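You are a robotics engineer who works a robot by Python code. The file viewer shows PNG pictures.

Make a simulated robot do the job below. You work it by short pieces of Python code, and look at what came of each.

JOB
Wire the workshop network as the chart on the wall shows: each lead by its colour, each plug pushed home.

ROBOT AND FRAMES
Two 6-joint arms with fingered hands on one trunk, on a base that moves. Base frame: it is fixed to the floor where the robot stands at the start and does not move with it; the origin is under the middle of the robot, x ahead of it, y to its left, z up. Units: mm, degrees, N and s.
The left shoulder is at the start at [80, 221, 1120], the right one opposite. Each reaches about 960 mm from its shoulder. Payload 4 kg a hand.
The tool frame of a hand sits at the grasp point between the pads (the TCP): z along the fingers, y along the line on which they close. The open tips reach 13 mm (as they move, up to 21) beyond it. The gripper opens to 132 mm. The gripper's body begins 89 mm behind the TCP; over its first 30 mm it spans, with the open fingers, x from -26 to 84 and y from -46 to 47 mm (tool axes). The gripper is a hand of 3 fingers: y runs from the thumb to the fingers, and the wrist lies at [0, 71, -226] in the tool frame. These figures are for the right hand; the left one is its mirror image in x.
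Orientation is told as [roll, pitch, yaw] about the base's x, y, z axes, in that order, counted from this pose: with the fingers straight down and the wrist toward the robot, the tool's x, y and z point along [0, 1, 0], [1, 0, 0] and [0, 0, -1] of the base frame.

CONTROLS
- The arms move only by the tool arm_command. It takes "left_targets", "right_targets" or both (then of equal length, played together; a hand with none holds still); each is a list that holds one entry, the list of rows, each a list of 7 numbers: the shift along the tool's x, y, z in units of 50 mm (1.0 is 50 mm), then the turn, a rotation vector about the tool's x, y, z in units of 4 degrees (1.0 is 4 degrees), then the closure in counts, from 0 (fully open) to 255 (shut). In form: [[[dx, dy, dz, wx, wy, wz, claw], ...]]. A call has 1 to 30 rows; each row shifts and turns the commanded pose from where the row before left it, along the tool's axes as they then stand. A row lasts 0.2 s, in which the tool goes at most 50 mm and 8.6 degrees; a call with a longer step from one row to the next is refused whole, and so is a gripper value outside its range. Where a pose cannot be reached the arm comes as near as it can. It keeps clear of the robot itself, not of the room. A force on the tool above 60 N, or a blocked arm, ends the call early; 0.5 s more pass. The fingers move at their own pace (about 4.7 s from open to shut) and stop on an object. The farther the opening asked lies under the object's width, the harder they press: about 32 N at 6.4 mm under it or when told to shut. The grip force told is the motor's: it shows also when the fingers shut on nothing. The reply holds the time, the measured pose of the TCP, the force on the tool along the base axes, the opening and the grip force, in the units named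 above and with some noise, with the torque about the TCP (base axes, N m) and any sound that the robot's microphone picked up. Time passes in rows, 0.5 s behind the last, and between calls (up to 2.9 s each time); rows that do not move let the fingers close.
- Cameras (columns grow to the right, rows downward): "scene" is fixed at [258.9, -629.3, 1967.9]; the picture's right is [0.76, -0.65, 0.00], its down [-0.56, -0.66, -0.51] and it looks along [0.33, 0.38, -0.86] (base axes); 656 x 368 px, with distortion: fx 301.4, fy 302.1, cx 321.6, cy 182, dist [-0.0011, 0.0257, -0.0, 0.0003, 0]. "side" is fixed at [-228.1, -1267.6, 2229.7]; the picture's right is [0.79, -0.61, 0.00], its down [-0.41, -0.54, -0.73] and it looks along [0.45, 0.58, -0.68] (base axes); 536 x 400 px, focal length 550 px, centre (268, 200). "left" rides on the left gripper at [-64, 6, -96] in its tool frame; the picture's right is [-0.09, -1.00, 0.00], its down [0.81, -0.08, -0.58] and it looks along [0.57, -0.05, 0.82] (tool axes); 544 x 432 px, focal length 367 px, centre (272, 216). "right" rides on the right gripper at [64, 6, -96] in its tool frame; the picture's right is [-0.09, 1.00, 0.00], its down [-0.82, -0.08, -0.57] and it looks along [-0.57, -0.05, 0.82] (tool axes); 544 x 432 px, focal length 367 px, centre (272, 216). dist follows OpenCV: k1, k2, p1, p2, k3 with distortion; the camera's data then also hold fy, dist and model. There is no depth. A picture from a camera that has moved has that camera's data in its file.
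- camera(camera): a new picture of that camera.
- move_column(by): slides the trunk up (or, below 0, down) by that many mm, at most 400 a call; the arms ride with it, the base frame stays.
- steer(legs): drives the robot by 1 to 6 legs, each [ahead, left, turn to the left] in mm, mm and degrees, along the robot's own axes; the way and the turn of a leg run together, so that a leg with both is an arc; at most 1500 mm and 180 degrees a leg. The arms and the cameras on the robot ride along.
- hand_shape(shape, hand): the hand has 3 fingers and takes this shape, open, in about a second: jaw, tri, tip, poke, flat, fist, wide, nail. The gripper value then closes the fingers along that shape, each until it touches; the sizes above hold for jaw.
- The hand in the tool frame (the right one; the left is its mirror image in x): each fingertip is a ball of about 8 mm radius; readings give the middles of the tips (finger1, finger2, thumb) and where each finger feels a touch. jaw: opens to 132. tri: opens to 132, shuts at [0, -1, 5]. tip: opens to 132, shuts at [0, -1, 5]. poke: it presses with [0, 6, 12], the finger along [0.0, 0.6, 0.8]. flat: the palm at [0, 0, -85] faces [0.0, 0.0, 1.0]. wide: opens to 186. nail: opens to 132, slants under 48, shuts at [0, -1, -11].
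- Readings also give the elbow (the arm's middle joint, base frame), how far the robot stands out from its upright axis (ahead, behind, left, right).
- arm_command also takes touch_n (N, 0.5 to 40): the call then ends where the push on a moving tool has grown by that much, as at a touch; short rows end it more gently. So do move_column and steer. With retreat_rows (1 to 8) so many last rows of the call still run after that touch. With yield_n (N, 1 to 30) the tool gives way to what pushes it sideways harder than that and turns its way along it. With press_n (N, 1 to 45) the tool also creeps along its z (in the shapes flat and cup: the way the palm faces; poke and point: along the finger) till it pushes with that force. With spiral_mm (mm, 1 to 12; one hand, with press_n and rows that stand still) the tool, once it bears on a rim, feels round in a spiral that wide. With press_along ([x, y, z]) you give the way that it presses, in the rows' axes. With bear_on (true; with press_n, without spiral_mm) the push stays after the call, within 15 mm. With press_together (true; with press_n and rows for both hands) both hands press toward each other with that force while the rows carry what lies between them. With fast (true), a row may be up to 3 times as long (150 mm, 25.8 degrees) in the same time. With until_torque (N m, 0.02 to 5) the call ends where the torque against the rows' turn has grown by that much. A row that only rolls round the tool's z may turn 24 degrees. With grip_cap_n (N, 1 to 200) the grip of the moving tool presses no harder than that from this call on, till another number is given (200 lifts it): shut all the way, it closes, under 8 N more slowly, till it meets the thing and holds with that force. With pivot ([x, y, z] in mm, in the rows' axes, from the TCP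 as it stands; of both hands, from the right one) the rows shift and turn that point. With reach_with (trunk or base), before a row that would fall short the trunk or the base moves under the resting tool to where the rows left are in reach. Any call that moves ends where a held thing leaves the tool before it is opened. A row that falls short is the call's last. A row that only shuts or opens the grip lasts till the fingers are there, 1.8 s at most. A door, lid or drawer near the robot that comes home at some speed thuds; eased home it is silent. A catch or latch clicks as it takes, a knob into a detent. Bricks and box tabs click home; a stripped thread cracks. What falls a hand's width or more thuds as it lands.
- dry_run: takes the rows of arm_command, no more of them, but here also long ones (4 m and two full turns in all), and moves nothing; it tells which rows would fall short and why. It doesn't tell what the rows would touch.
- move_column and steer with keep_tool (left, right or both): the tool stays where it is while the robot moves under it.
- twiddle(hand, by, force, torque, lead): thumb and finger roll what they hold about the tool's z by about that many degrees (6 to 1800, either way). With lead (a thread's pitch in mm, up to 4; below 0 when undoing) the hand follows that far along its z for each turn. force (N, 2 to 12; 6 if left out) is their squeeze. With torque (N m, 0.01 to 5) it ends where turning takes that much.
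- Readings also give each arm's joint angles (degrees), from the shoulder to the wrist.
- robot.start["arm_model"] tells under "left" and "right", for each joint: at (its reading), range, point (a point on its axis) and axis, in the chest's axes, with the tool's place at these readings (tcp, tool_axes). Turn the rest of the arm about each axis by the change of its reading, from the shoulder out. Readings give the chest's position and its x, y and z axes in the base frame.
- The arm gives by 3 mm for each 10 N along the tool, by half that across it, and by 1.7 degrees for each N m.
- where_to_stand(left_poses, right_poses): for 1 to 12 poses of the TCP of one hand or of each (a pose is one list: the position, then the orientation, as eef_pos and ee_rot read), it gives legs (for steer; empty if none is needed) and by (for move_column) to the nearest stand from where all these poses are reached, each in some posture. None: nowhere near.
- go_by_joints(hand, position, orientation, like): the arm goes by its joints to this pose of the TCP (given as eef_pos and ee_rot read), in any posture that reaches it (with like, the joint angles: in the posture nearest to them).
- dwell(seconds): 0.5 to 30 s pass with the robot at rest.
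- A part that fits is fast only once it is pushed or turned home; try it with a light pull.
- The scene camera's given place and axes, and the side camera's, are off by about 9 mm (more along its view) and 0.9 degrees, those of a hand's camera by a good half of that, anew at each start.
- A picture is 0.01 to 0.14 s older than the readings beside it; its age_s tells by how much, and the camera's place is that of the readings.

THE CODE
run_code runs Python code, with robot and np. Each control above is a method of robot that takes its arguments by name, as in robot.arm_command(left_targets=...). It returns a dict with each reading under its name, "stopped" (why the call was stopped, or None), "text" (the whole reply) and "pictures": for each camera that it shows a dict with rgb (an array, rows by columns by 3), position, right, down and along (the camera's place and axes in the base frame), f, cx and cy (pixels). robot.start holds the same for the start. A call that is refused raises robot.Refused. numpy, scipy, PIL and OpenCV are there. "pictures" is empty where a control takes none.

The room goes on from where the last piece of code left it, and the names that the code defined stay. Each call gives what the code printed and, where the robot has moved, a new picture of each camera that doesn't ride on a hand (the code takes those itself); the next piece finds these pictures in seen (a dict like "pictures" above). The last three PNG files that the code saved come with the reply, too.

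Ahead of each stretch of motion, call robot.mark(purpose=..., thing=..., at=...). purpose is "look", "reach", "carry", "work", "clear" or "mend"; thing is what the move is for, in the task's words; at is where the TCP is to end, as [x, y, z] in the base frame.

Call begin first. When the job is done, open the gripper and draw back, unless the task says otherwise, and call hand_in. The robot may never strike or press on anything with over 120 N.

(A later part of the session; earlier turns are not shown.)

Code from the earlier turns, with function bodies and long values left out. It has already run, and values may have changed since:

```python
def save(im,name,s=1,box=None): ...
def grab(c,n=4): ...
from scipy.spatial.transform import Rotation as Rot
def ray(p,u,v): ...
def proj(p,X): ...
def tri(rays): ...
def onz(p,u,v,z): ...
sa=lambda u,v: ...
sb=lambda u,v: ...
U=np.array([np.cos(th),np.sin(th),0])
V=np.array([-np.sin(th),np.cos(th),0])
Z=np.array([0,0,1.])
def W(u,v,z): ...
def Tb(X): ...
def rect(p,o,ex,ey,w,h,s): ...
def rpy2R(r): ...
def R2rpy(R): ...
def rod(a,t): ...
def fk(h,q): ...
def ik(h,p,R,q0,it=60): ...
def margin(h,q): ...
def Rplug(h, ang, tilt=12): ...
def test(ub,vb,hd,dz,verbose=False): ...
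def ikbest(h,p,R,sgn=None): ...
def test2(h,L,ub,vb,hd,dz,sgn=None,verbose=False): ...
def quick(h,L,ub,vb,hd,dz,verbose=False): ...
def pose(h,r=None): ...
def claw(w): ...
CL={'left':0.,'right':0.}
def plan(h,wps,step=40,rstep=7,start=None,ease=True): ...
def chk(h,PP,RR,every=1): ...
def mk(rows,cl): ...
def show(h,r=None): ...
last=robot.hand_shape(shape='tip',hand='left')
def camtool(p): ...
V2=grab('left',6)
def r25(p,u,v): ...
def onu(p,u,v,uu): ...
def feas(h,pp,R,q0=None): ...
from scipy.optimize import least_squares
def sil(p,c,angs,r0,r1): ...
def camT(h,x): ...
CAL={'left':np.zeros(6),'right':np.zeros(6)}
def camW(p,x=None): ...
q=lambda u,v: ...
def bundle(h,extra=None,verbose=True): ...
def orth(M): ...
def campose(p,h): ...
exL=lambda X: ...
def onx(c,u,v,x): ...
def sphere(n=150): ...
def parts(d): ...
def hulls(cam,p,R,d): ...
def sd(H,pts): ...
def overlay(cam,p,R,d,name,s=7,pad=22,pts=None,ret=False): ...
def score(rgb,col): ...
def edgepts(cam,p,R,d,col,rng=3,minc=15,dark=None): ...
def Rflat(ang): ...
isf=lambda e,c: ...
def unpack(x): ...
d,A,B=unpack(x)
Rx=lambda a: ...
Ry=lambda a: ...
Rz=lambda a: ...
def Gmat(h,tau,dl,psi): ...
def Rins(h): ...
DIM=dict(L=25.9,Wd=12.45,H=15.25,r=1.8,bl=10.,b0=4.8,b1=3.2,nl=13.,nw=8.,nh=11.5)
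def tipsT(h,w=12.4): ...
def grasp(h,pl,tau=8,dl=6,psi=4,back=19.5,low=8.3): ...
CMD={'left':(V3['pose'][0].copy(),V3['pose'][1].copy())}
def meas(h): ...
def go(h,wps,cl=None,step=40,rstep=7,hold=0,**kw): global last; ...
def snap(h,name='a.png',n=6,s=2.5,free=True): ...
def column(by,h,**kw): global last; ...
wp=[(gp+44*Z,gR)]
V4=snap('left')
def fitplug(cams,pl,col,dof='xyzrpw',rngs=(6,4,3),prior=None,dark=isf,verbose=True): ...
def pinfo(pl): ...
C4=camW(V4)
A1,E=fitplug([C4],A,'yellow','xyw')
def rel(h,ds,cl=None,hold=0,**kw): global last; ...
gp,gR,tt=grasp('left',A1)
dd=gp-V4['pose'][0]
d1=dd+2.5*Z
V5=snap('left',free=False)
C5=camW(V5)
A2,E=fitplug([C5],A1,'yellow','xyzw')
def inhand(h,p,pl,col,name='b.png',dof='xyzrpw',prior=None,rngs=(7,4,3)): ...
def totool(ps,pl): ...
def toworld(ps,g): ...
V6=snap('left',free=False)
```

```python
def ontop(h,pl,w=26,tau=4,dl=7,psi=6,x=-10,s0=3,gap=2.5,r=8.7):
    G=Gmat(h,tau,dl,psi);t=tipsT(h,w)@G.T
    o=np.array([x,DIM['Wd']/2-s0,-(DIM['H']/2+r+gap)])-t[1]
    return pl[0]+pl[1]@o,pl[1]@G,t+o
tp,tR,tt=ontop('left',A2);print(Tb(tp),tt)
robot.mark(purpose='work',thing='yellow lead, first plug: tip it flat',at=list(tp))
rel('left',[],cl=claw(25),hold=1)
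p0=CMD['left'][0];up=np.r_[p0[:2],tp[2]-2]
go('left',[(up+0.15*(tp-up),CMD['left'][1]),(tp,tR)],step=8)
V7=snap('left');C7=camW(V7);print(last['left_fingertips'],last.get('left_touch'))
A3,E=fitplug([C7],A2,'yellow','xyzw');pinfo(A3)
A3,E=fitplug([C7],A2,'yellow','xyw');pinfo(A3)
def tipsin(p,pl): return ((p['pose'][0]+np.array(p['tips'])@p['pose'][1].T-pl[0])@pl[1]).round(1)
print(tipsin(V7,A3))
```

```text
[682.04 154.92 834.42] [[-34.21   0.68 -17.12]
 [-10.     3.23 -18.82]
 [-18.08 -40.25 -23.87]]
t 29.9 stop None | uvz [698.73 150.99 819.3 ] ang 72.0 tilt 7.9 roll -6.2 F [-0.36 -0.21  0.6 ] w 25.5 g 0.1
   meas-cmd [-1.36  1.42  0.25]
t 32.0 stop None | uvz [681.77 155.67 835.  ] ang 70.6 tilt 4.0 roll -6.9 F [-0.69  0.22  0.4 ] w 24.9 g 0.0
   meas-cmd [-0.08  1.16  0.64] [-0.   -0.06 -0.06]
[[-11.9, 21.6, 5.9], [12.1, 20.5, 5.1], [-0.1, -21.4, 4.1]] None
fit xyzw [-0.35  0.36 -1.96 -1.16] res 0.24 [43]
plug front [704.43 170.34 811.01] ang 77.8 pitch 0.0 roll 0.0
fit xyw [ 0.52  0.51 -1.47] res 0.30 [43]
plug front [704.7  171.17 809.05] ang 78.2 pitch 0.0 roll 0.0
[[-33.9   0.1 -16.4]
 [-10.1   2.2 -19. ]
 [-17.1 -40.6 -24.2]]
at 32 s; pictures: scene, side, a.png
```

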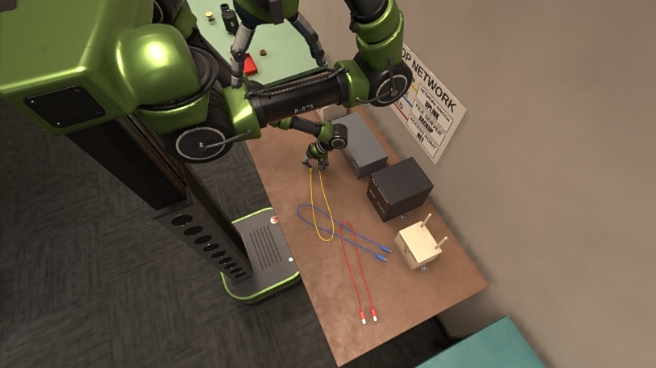

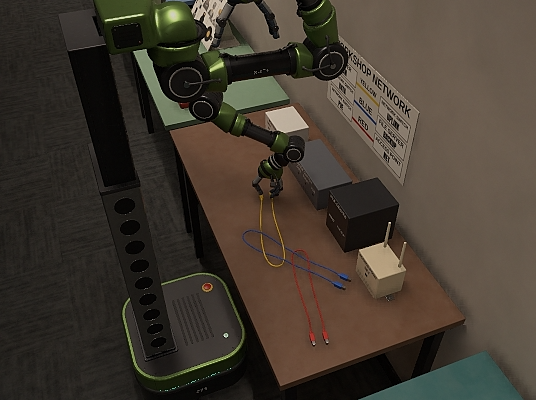

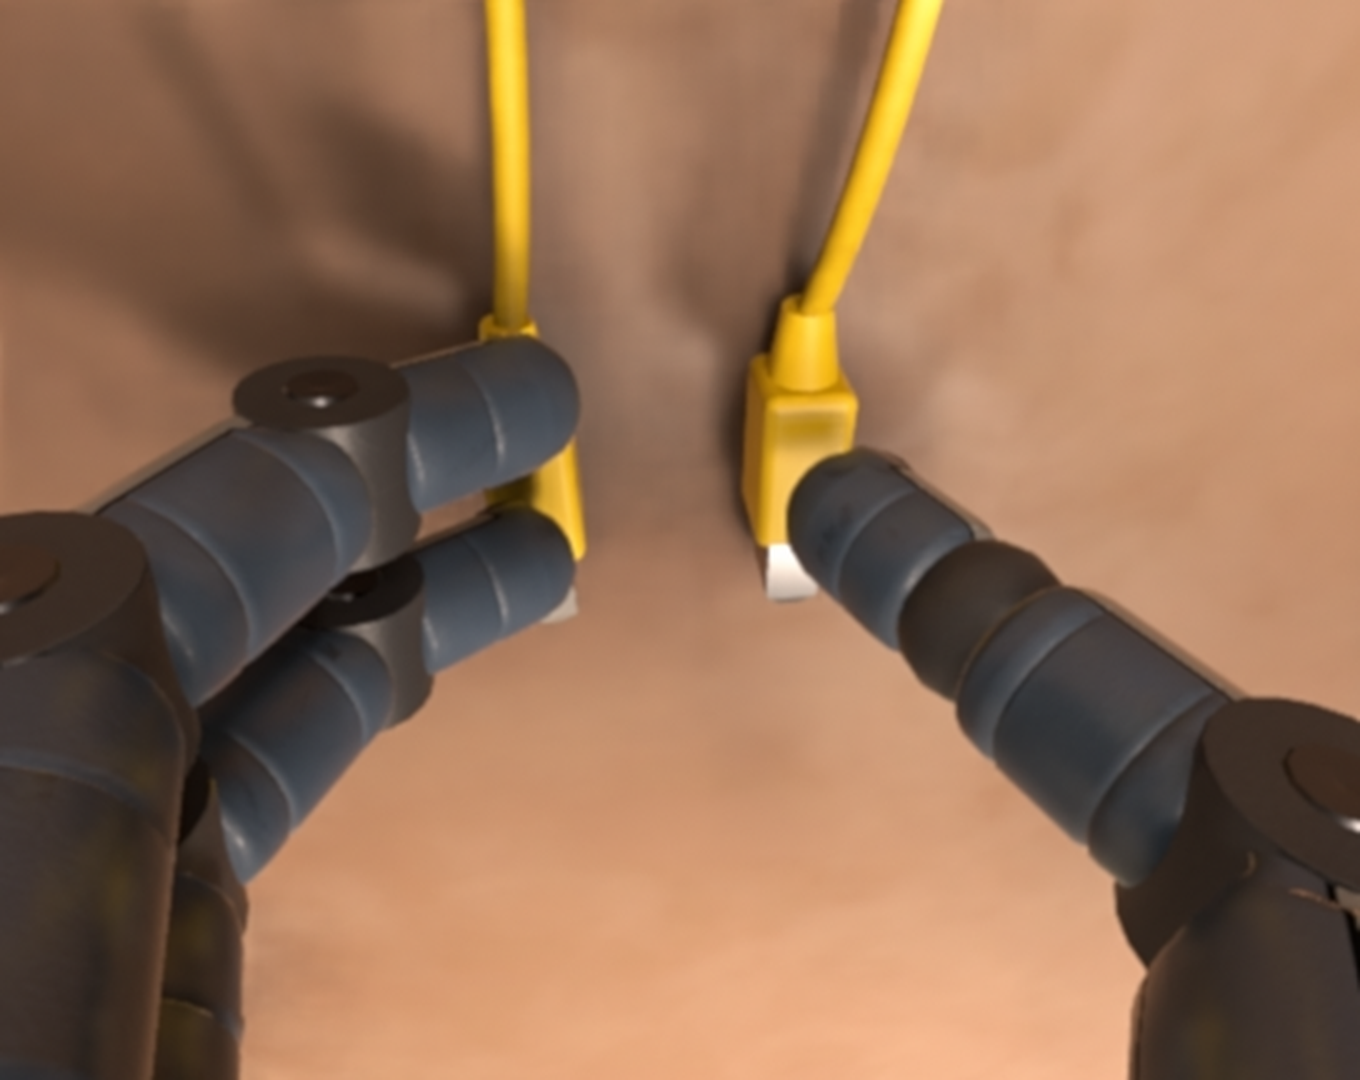

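```python
n=A3[1][:,1]
rel('left',[0.4*n-1.0*Z]*2+[-0.6*Z]*6,touch_n=2)
print(last['left_fingertips'],last.get('left_touch'))
prof=np.array([(-3.5,23.4),(-1.5,23.6),(0.6,23.8),(2.7,23.9),(4.9,23.9),(7.2,23.6),(9.5,23.2),(12.2,22.5),(14.8,21.6),(17.5,20.2),(20,18.4),(22.5,16.2),(24.5,15.5)])
if last['stopped']:
    rel('left',[a*n+b*Z for a,b in np.diff(prof,axis=0)])
    print(last['left_fingertips'],last.get('left_touch'))
V8=snap('left')
```

```text
t 33.9 stop stopped in row 7 (left hand): the force on the tool changed by as much as was asked; the commanded pose now lies on the row's line, as far along as the tool got | uvz [682.73 155.95 830.9 ] ang 70.6 tilt 4.0 roll -6.8 F [ 0.03 -0.82  1.1 ] w 24.9 g 0.0
   meas-cmd [0.03 1.88 1.97]
[[-11.9, 21.6, 5.9], [11.2, 19.9, 5.6], [-0.1, -21.4, 4.1]] [None, [7.4, 19.4, 13.6], None]
t 37.3 stop None | uvz [708.32 149.49 823.7 ] ang 70.6 tilt 4.0 roll -6.8 F [-0.03  0.1  -0.7 ] w 25.3 g 0.1
   meas-cmd [-0.54 -0.85  1.02]
[[-11.9, 21.6, 5.9], [12.2, 20.6, 4.8], [-0.1, -21.4, 4.1]] None
at 37 s; pictures: scene, side, a.png
```

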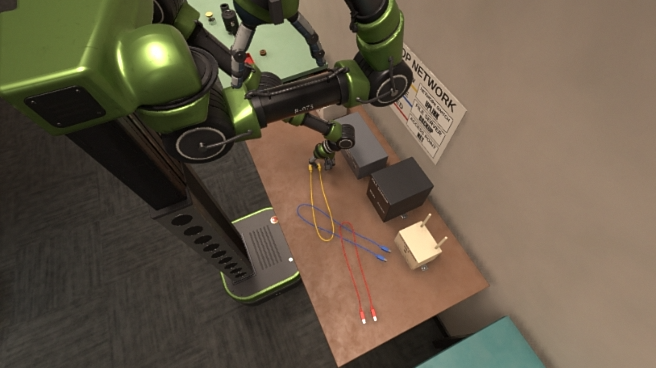

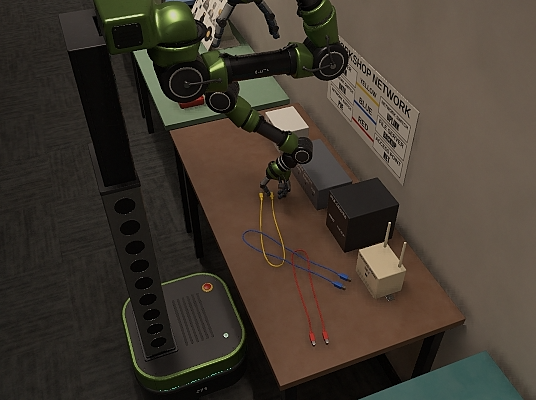

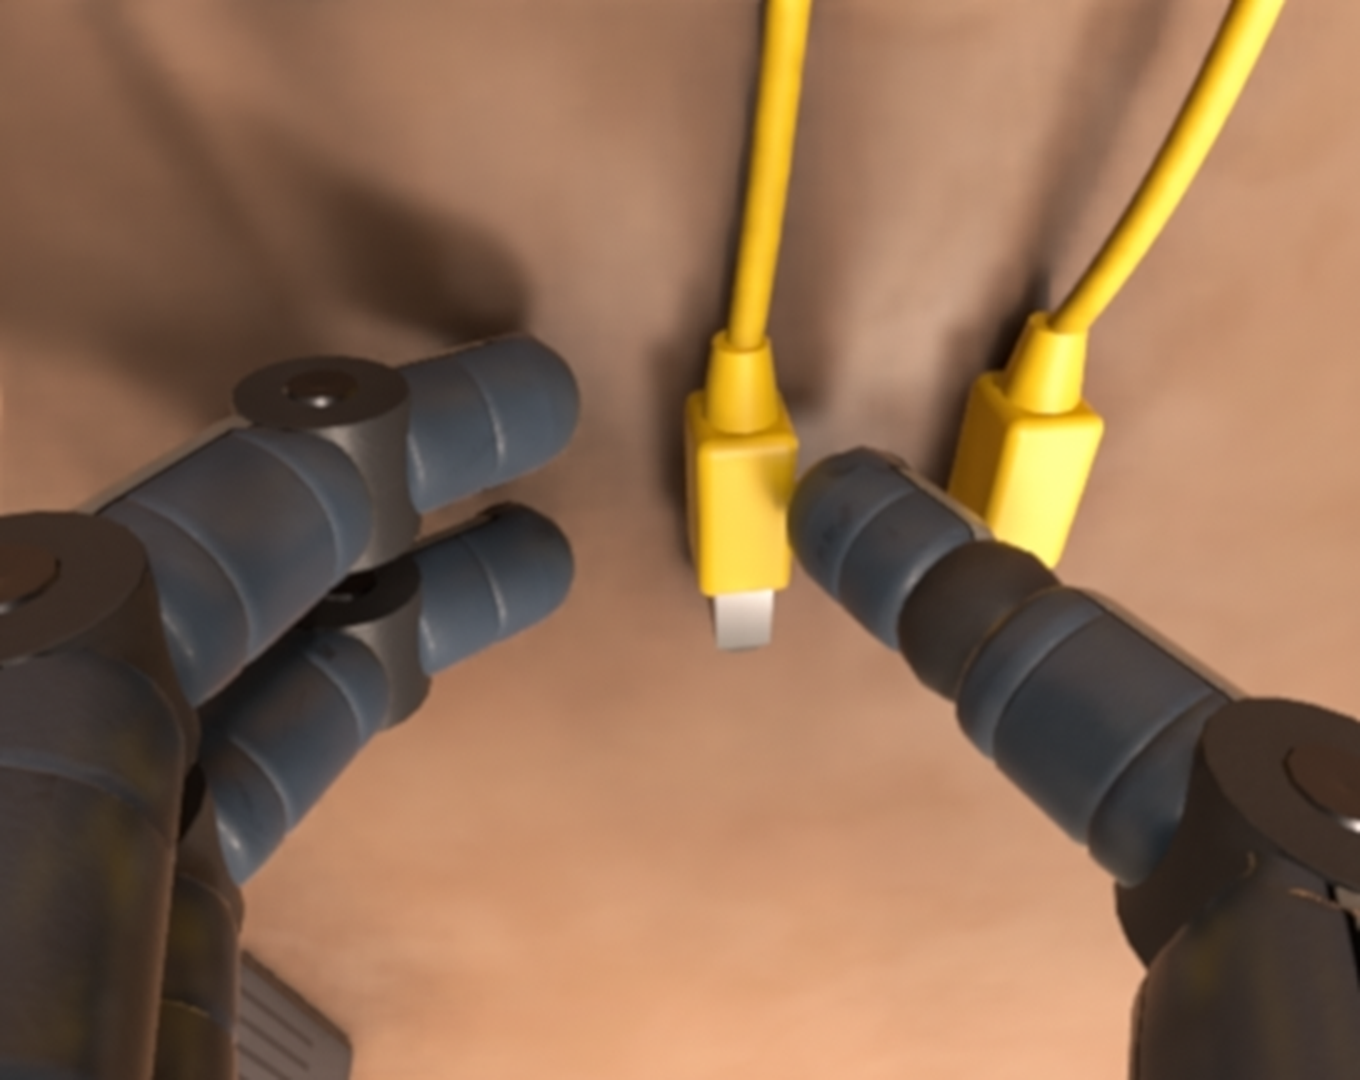

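```python
C8=camW(V8);A4,E=fitplug([C8],A3,'yellow','xyw');pinfo(A4);print(tipsin(V8,A4))
tp,tR,tt=ontop('left',A4,gap=0.8,s0=3.5)
robot.mark(purpose='mend',thing='yellow lead, first plug: tip it flat',at=list(tp))
p0=CMD['left'][0];n=A4[1][:,1]
go('left',[(tp+16*n+1.5*Z,tR),(tp,tR)],step=8)
def down(h): return [float(x) for x in CMD[h][1].T@(-Z)]
rel('left',[-1.0*Z,-0.8*Z,0*Z]+[1.7*n+b*Z for b in (0,0,0,0,-.1,-.2,-.3,-.4,-.5)],press_n=3,press_along=down('left'))
print(last['text'][-400:]);print(last['left_fingertips'],last.get('left_touch'))
V9=snap('left',free=False);print(tipsin(V9,A4))
save(V9['rgb'],'b.png',6,(140,100,340,280))
```

```text
fit xyw [ 0.43 -0.58 -0.09] res 0.37 [112]
plug front [704.2  171.71 809.05] ang 78.3 pitch 0.0 roll 0.0
[[-33.5  29.1  -5.1]
 [ -9.7  31.4  -8. ]
 [-16.8 -11.5 -12.8]]
t 39.0 stop None | uvz [680.45 156.64 833.8 ] ang 72.2 tilt 4.0 roll -7.1 F [-0.42 -0.33 -0.3 ] w 25.3 g 0.0
   meas-cmd [-1.22  0.8   1.45] [ 0.05  0.09 -0.08]
t 41.9 stop None | uvz [695.98 152.59 828.7 ] ang 72.2 tilt 4.0 roll -7.1 F [-0.29 -0.81 -0.3 ] w 25.1 g 0.1
   meas-cmd [-0.41  0.94 -0.53]
 [2.8, 80.4, 0.0, 130.2, 1.9, 109.5, -1.4]
right_elbow: [674.8, -316.4, 1525.9]
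left joints allow a turn about the tool's z of: [180.0, -160.0]
trunk travel left (down, up): [-806.0, 34.0]
robot x, y, heading: [300.4, 41.0, -15.5]
stands out: [571.0, 290.0, 317.0, 297.0]
chest position: [305.0, 34.7, 1552.9]
chest axes: [[0.9622, -0.2725, -0.0027], [0.2725, 0.9622, 0.0007], [0.0024, -0.0014, 1.0]]
[[-11.9, 21.6, 5.9], [11.6, 21.7, 6.0], [-0.1, -21.4, 4.1]] None
[[-33.1  15.5 -10.5]
 [ -9.8  18.  -12. ]
 [-17.4 -25.6 -18.4]]
at 42 s; pictures: scene, side, a.png, b.png
```

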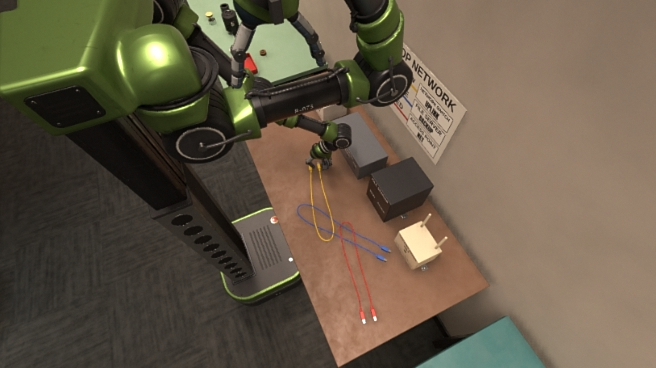

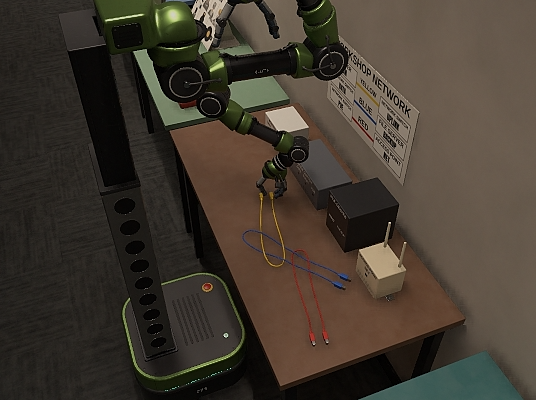

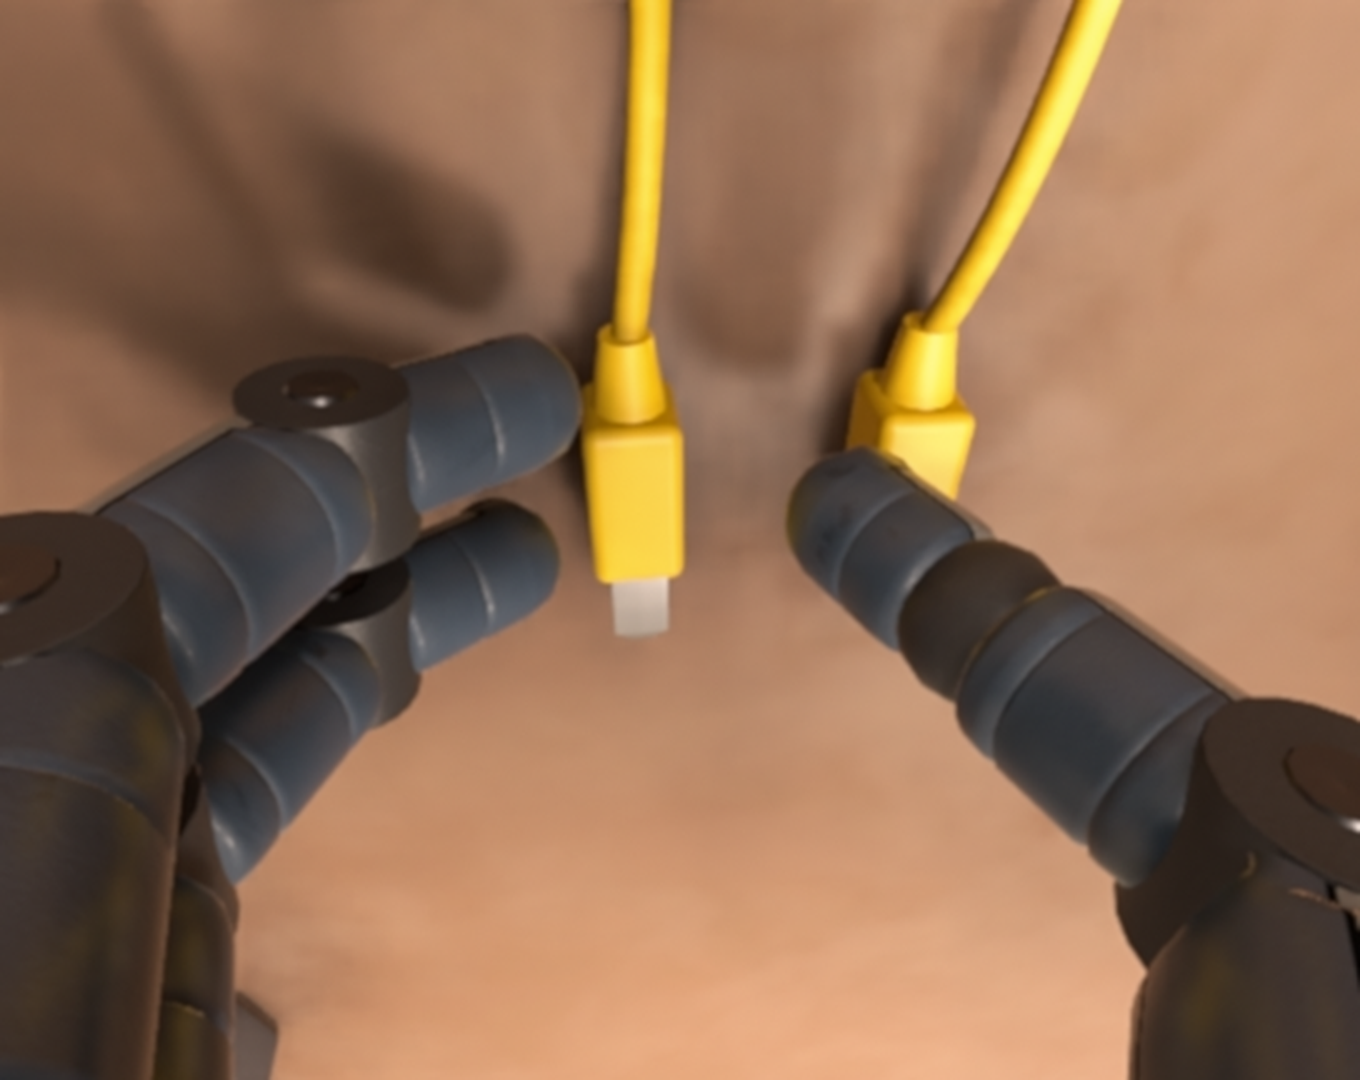

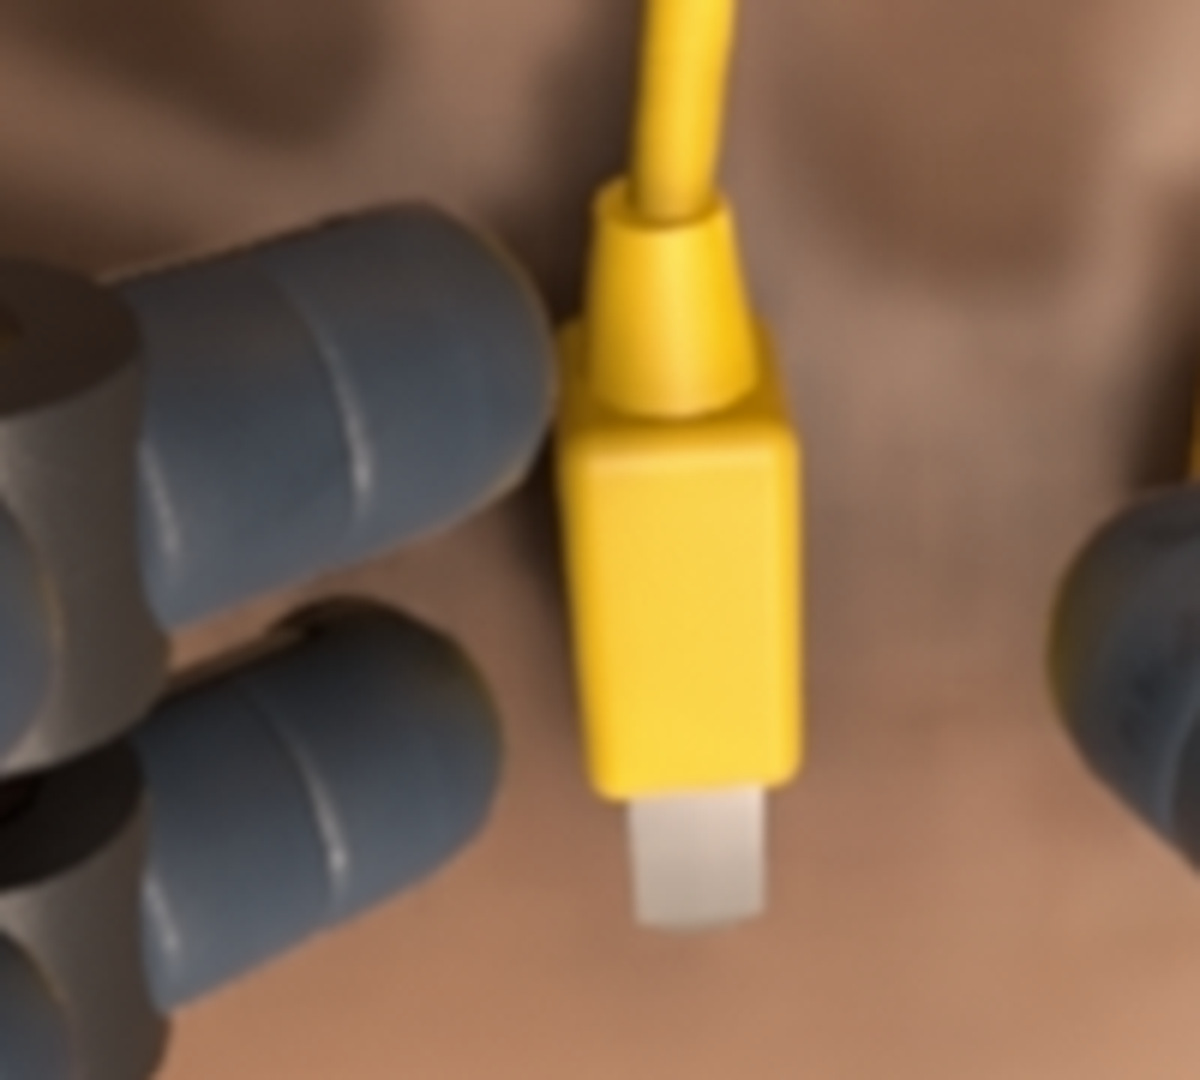

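```python
C9=camW(V9);A5,E=fitplug([C9],A4,'yellow','xyw');pinfo(A5);print(tipsin(V9,A5))
tp,tR,tt=ontop('left',A5,w=18,dl=3,gap=0.8,s0=4.5);print(tt)
n=A5[1][:,1]
go('left',[(tp+9*n+1.5*Z,tR),(tp,tR)],step=6,cl=claw(17.5))
rel('left',[-1.0*Z,-0.8*Z,0*Z]+[1.6*n+b*Z for b in (0,0,0,0,-.1,-.2,-.3,-.3,-.4,-.5,-.7,-.8)],press_n=3,press_along=down('left'),bear_on=True)
print(last['text'][-200:]);print(last['left_fingertips'],last.get('left_touch'))
V10=snap('left',free=False);print(tipsin(V10,A5))
save(V10['rgb'],'b.png',6,(160,100,360,280))
```

```text
fit xyw [ 0.52  0.24 -0.02] res 0.30 [118]
plug front [704.54 172.17 809.05] ang 78.3 pitch 0.0 roll 0.0
[[-33.6  15.2 -10.5]
 [-10.3  17.8 -12. ]
 [-17.9 -25.8 -18.4]]
[[-34.21  -0.82 -15.42]
 [-10.     1.72 -17.12]
 [-18.65 -34.09 -18.79]]
t 43.1 stop None | uvz [682.63 154.15 831.6 ] ang 71.9 tilt 4.1 roll -3.0 F [-0.55  0.47 -0.7 ] w 20.0 g 0.0
   meas-cmd [-0.95 -0.45  1.05] [ 0.1  -0.01 -0.3 ]
t 46.5 stop None | uvz [701.89 150.13 823.2 ] ang 71.9 tilt 4.0 roll -3.1 F [ 0.59 -0.25  0.5 ] w 18.4 g 0.0
   meas-cmd [-1.26 -0.43 -2.51]
 heading: [300.4, 41.0, -15.5]
stands out: [564.0, 290.0, 317.0, 297.0]
chest position: [305.2, 34.6, 1552.9]
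chest axes: [[0.9622, -0.2724, -0.0029], [0.2725, 0.9622, 0.0007], [0.0026, -0.0015, 1.0]]
[[-12.3, 16.3, 4.6], [12.3, 17.4, 6.4], [0.1, -17.6, 4.9]] None
[[-35.   16.6  -8.1]
 [-10.6  20.3  -8. ]
 [-19.1 -15.8 -10.5]]
at 47 s; pictures: scene, side, a.png, b.png
```

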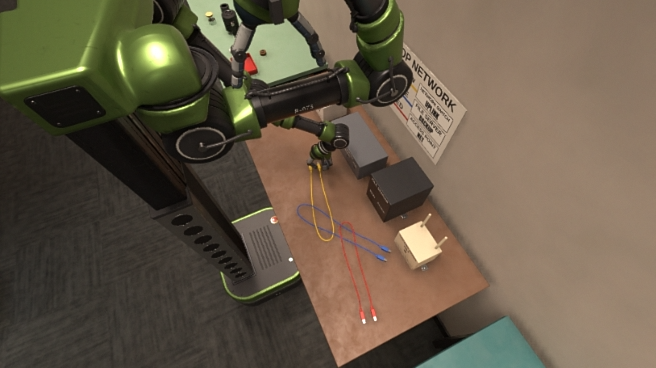

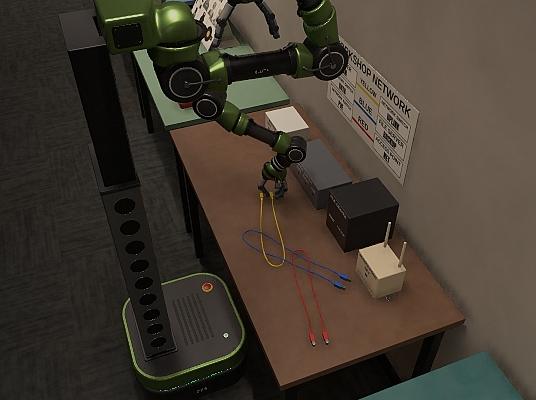

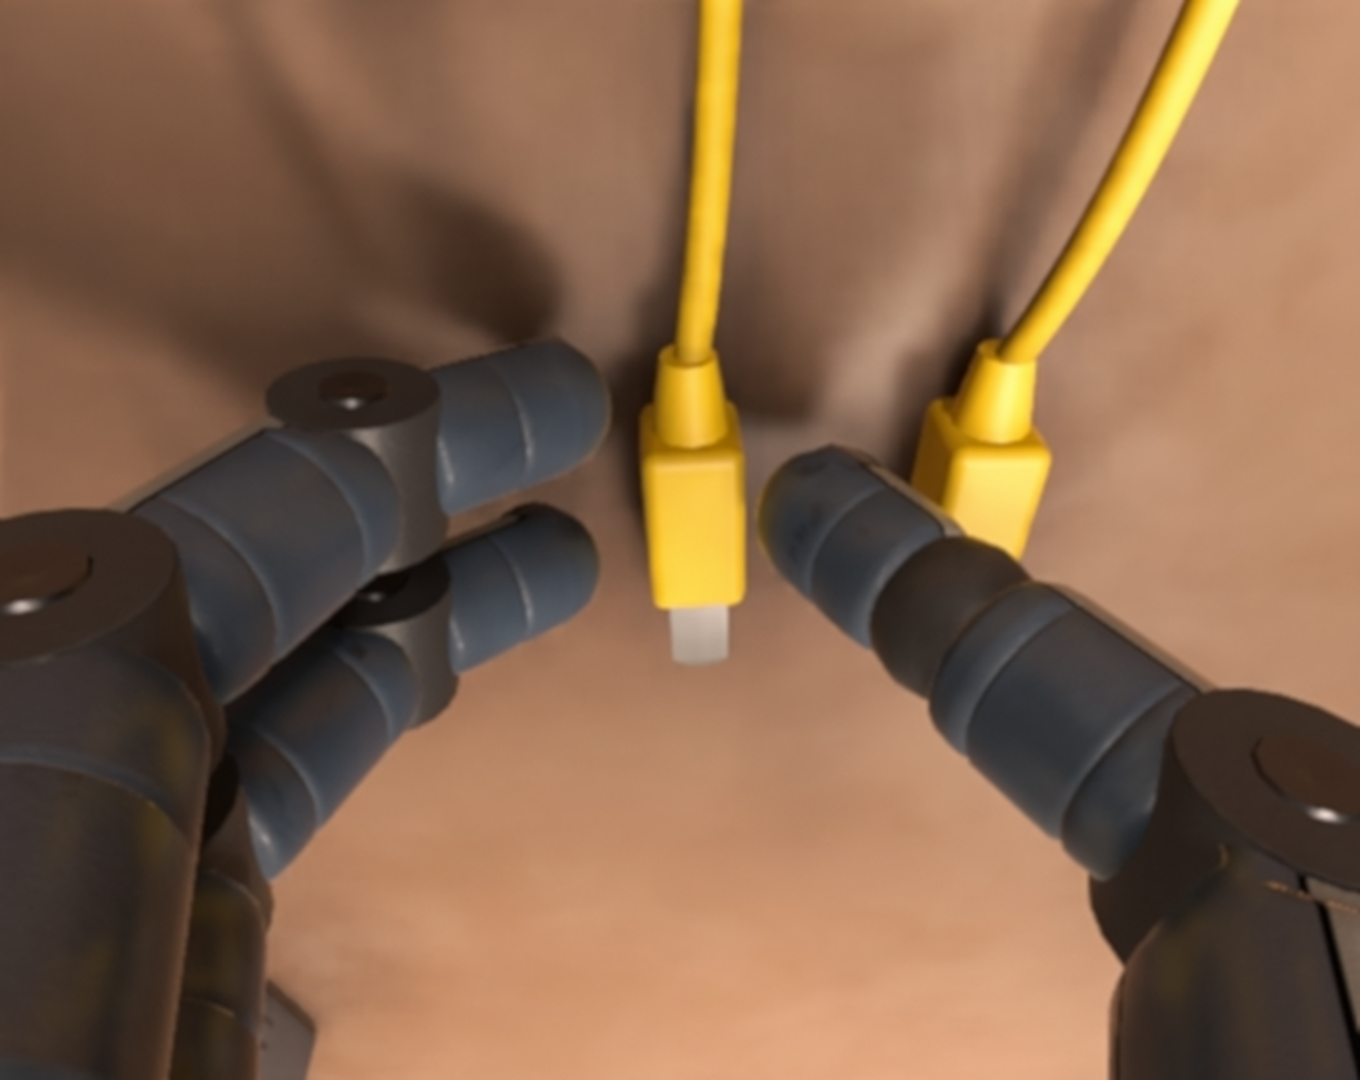

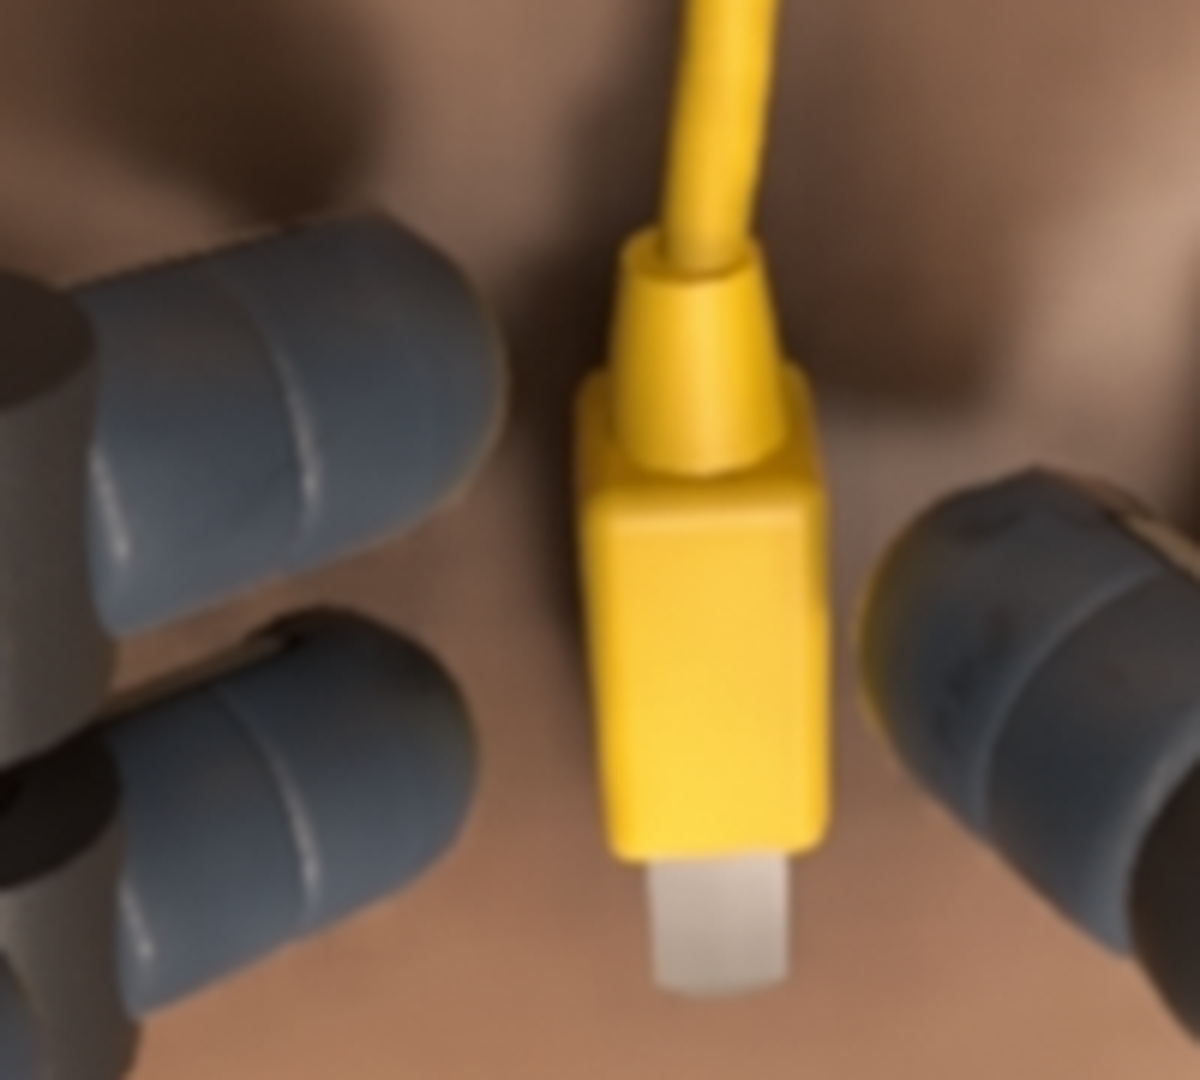

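```python
C10=camW(V10);A6,E=fitplug([C10],A5,'yellow','xyw');pinfo(A6)
gp,gR,tt=grasp('left',A6,back=20.7,low=9.0);print(Tb(gp),tt,Tb(CMD['left'][0]))
robot.mark(purpose='reach',thing='yellow lead, first plug',at=list(gp))
go('left',[(gp+2*Z,gR)],step=3,rstep=3)
rel('left',[-0.6*Z]*8,touch_n=2);print(last.get('left_touch'))
V11=snap('left',None,free=False);A7,E=fitplug([camW(V11)],A6,'yellow','xyzw');pinfo(A7);print(tipsin(V11,A7))
rel('left',[],cl=255,hold=1,grip_cap_n=6)
print(last['left_fingertips'],last.get('left_touch'))
V12=snap('left',free=False)
g=inhand('left',V12,totool(V11['pose'],A7),'yellow',prior=[.3,.01,1,.01,.3,.01])
```

```text
fit xyw [-0.61 -0.81 -1.22] res 0.30 [124]
plug front [703.36 171.79 809.05] ang 79.5 pitch 0.0 roll 0.0
[699.81 149.93 818.41] [[-34.25  13.2   -1.38]
 [-10.15  14.89  -4.77]
 [-20.7  -14.89  -6.78]] [702.07 150.77 823.48]
t 47.9 stop None | uvz [699.85 148.92 820.9 ] ang 75.5 tilt 8.0 roll -6.0 F [ 0.03  0.63 -0.7 ] w 18.4 g 0.1
   meas-cmd [ 0.15 -0.6   0.9 ] [ 0.04  0.11 -0.04]
t 49.7 stop stopped in row 6 (left hand): the force on the tool changed by as much as was asked; the commanded pose now lies on the row's line, as far along as the tool got | uvz [700.58 148.19 818.6 ] ang 75.5 tilt 8.0 roll -6.0 F [0.14 0.25 1.6 ] w 18.5 g 0.0
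   meas-cmd [ 0.35 -1.43  3.06]
[[-16.1, 15.8, 14.1], None, None]
fit xyzw [-0.93 -0.01 -0.95 -0.4 ] res 0.30 [121]
plug front [703.09 170.9  810.  ] ang 79.9 pitch 0.0 roll 0.0
[[-35.   15.9  -0.7]
 [-10.6  18.7  -2.3]
 [-20.7 -16.9  -5.7]]
t 50.9 stop None | uvz [699.61 148.33 817.  ] ang 75.4 tilt 8.0 roll -6.0 F [0.45 0.23 0.1 ] w 8.1 g 6.3
   meas-cmd [-0.23  0.34 -1.36]
[[-11.5, 11.4, 5.1], [12.0, 11.4, 5.8], [0.0, -12.6, 4.2]] [[-10.2, 5.2, 6.0], [11.3, 6.4, 6.5], [0.9, -6.5, 4.3]]
fit xyzrpw [ 0.84 -0.64  0.6   6.33  3.05 -3.62] res 0.38 [99]
in hand: front [21.7  -3.   12.03] psi,tau,delta [ 7.22  5.57 -0.63] 
tips in plug frame [[-35.3, 10.0, -3.8], [-12.0, 12.9, -5.4], [-20.9, -12.4, -5.6]]
crop 228 128 7
at 51 s; pictures: scene, side, a.png, b.png
```

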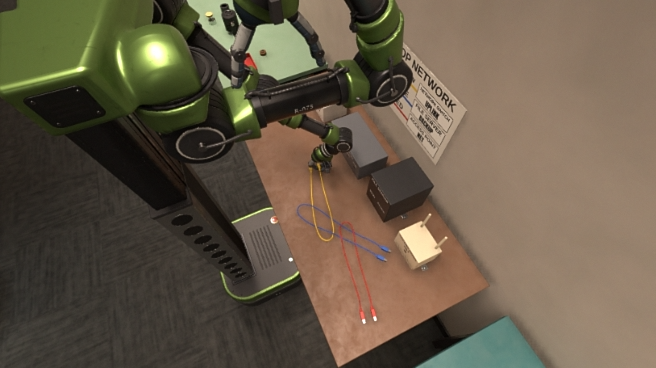

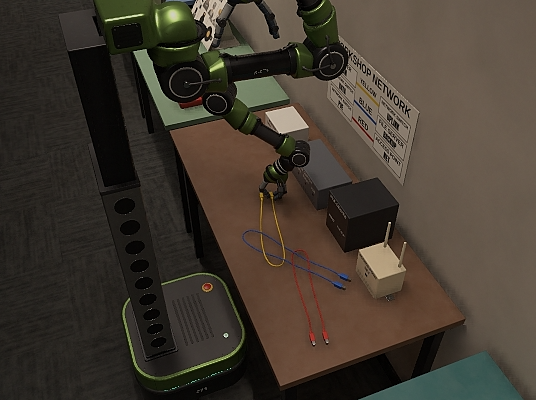

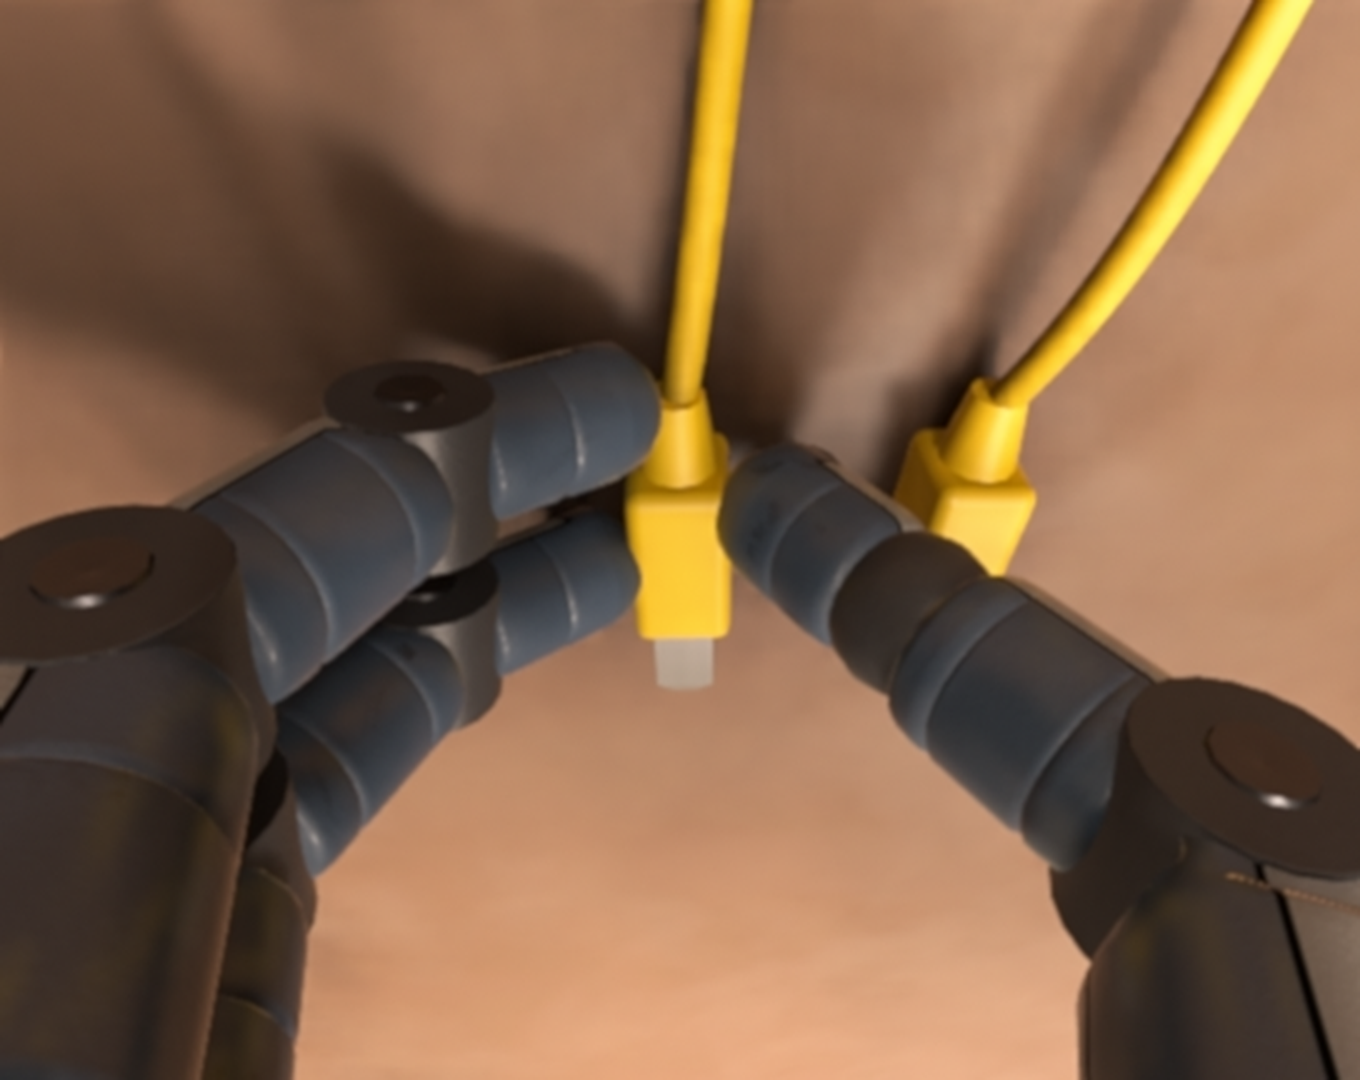

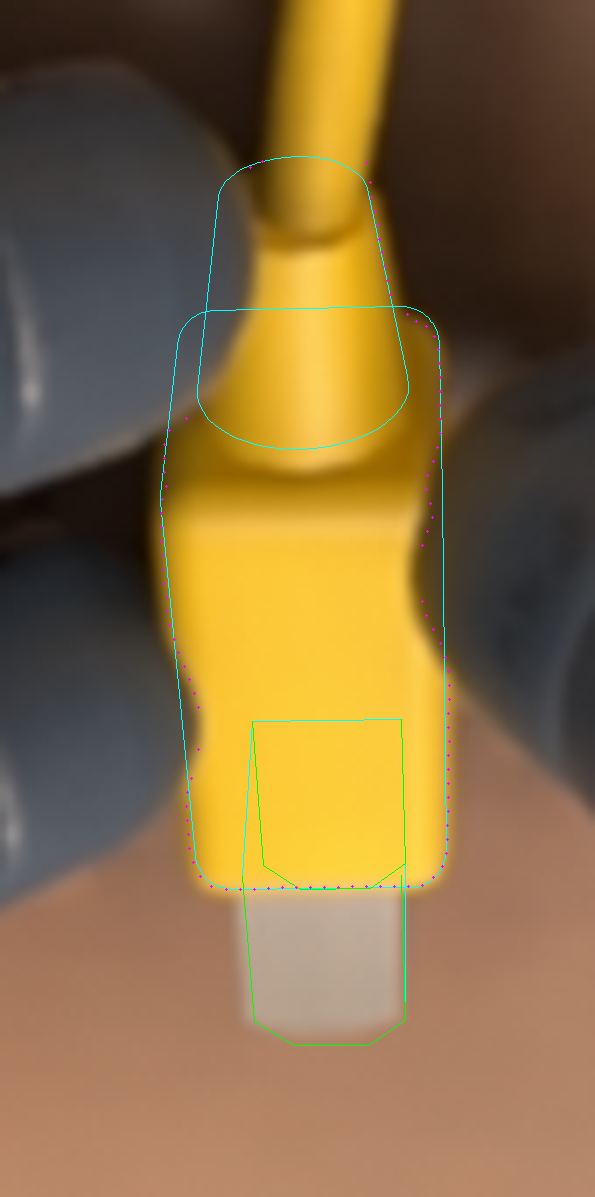

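```python
def tipmask(c,tips,extra=2.5):
    cs=proj(c,np.array(tips));rs=[8.4*c['f']/((np.array(t)-c['position'])@c['along'])+extra for t in tips]
    return lambda e,col:any(np.linalg.norm(e-a)<r for a,r in zip(cs,rs))
def inhand(h,p,pl,col,name='b.png',dof='xyzrpw',prior=(.5,.01,1.5,.01,.5,.01),rngs=(7,4,3)):
    c=camT(h,CAL[h]);c['rgb']=p['rgb']
    g,E=fitplug([c],pl,col,dof,rngs=rngs,prior=prior,dark=tipmask(c,p['tips']))
    G=g[1].T if h=='left' else np.diag([1,-1,1.])@g[1].T@np.diag([-1,1,1.])
    print('in hand: front',g[0],'psi,tau,delta',Rot.from_matrix(G).as_euler('ZYX',degrees=True),'\ntips in plug frame',((np.array(p['tips'])-g[0])@g[1]).round(1).tolist())
    if name: overlay(c,*g,DIM,name,pts=E[0])
    return g
g=inhand('left',V12,totool(V11['pose'],A7),'yellow')
UP=np.mean([onu(camW(V2),175+c[0]/20,285+c[1]/20,829.5) for c in [(315,230),(655,308),(622,518),(275,438)]],0);print('uplink',UP,[onu(camW(V2),175+c[0]/20,285+c[1]/20,829.5) for c in [(315,230),(622,518)]])
c=camT('left',CAL['left']);KN=onx(c,1262/2.5,765/2.5,-10);KN[0]=0;print('knuckle',KN)
def toolfor(g,nose,Rp):
    R=Rp@g[1].T;return W(*nose)-R@(g[0]+g[1][:,0]*DIM['nl']),R
for e in (3,5,7,9):
    p,R=toolfor(g,UP,Rins('left')@Rx(e));print(e,'knuckle bottom',(p+R@KN)[2]-9.4,'palm',(p+R@[0,-46,-89])[2],Tb(p))
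p1,R1=toolfor(g,(790,UP[1],962),Rins('left')@Rx(7))
p0,Ra=CMD['left']
slerp=lambda A_,B_,s:A_@Rot.from_rotvec(Rot.from_matrix(A_.T@B_).as_rotvec()*s).as_matrix()
wp=[(p0+28*Z,Ra),(p0+70*Z+15*V+5*U,slerp(Ra,R1,0.3)),(p1,R1)]
rows,PP,RR=plan('left',wp,20,7,start=CMD['left']);chk('left',PP,RR,2);print(len(rows),robot.dry_run(left_targets=mk(rows[:30],255))['text'])
```

```text
fit xyzrpw [-0.06 -0.43 -0.31  4.3   1.5  -3.07] res 0.18 [60]
in hand: front [20.93 -2.69 11.34] psi,tau,delta [6.87 6.89 1.55] 
tips in plug frame [[-34.4, 10.2, -1.9], [-11.1, 13.0, -4.0], [-20.3, -12.2, -4.8]]
crop 229 128 7
uplink [829.5  265.73 851.65] [array([829.5 , 259.59, 847.6 ]), array([829.5 , 271.88, 855.77])]
knuckle [  0.   -45.92 -42.48]
3 knuckle bottom 800.3174787102496 palm 812.6369659376262 [794.17 274.38 852.44]
5 knuckle bottom 802.2391073633067 palm 816.1650793361506 [794.17 274.34 852.74]
7 knuckle bottom 804.2094889925494 palm 819.7364315111842 [794.17 274.3  853.04]
9 knuckle bottom 806.2262229914762 palm 823.346671320226 [794.17 274.25 853.34]
0 [700. 148. 819.] [ -30.   30.    0.   29.    6. -104.   18.] 0.0
2 [700. 148. 844.] [ -30.   24.    0.   43.    6. -113.   19.] 0.0
3 [700. 149. 855.] [ -30.   22.    0.   49.    6. -115.   18.] 0.026
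4 [701. 151. 864.] [ -30.   17.    0.   59.    5. -115.   14.] 0.06
5 [702. 154. 871.] [ -29.   12.    0.   68.    3. -115.    8.] 0.045
6 [703. 157. 878.] [ -28.    7.    0.   77.    1. -114.    1.] 0.0
8 [706. 165. 891.] [ -24.   -0.    0.   88.    1. -107.  -13.] 0.0
10 [710. 175. 904.] [-18.  -5.   0.  94.   2. -99. -26.] 0.0
12 [715. 188. 917.] [-11.  -9.   0.  97.   6. -92. -42.] 0.0
14 [723. 205. 930.] [ -2. -10.   0.  97.  13. -86. -60.] 0.0
16 [731. 224. 941.] [  8.  -8.   0.  93.  23. -83. -79.] 0.0
18 [742. 246. 952.] [ 15.  -4.   0.  85.  32. -83. -97.] 0.0
20 [752. 269. 961.] [  21.    2.    0.   75.   41.  -84. -113.] 0.0
21 [755. 274. 963.] [  22.    4.    0.   72.   43.  -85. -116.] 0.0
21 left hand would fall short: row 3, 4 (row 3: joint 5 at its end (1 is at the shoulder); short by 5.0 mm and 0.0 degrees; another posture of the arm reaches the last pose; with reach_with the robot looks for a place from which the rows are in reach)
left fingertips at the last pose, as now bent (base frame): [[787.0, 51.0, 971.0], [810.0, 45.0, 975.0], [803.0, 52.0, 949.0]]
at 51 s; pictures: scene, side, b.png
```

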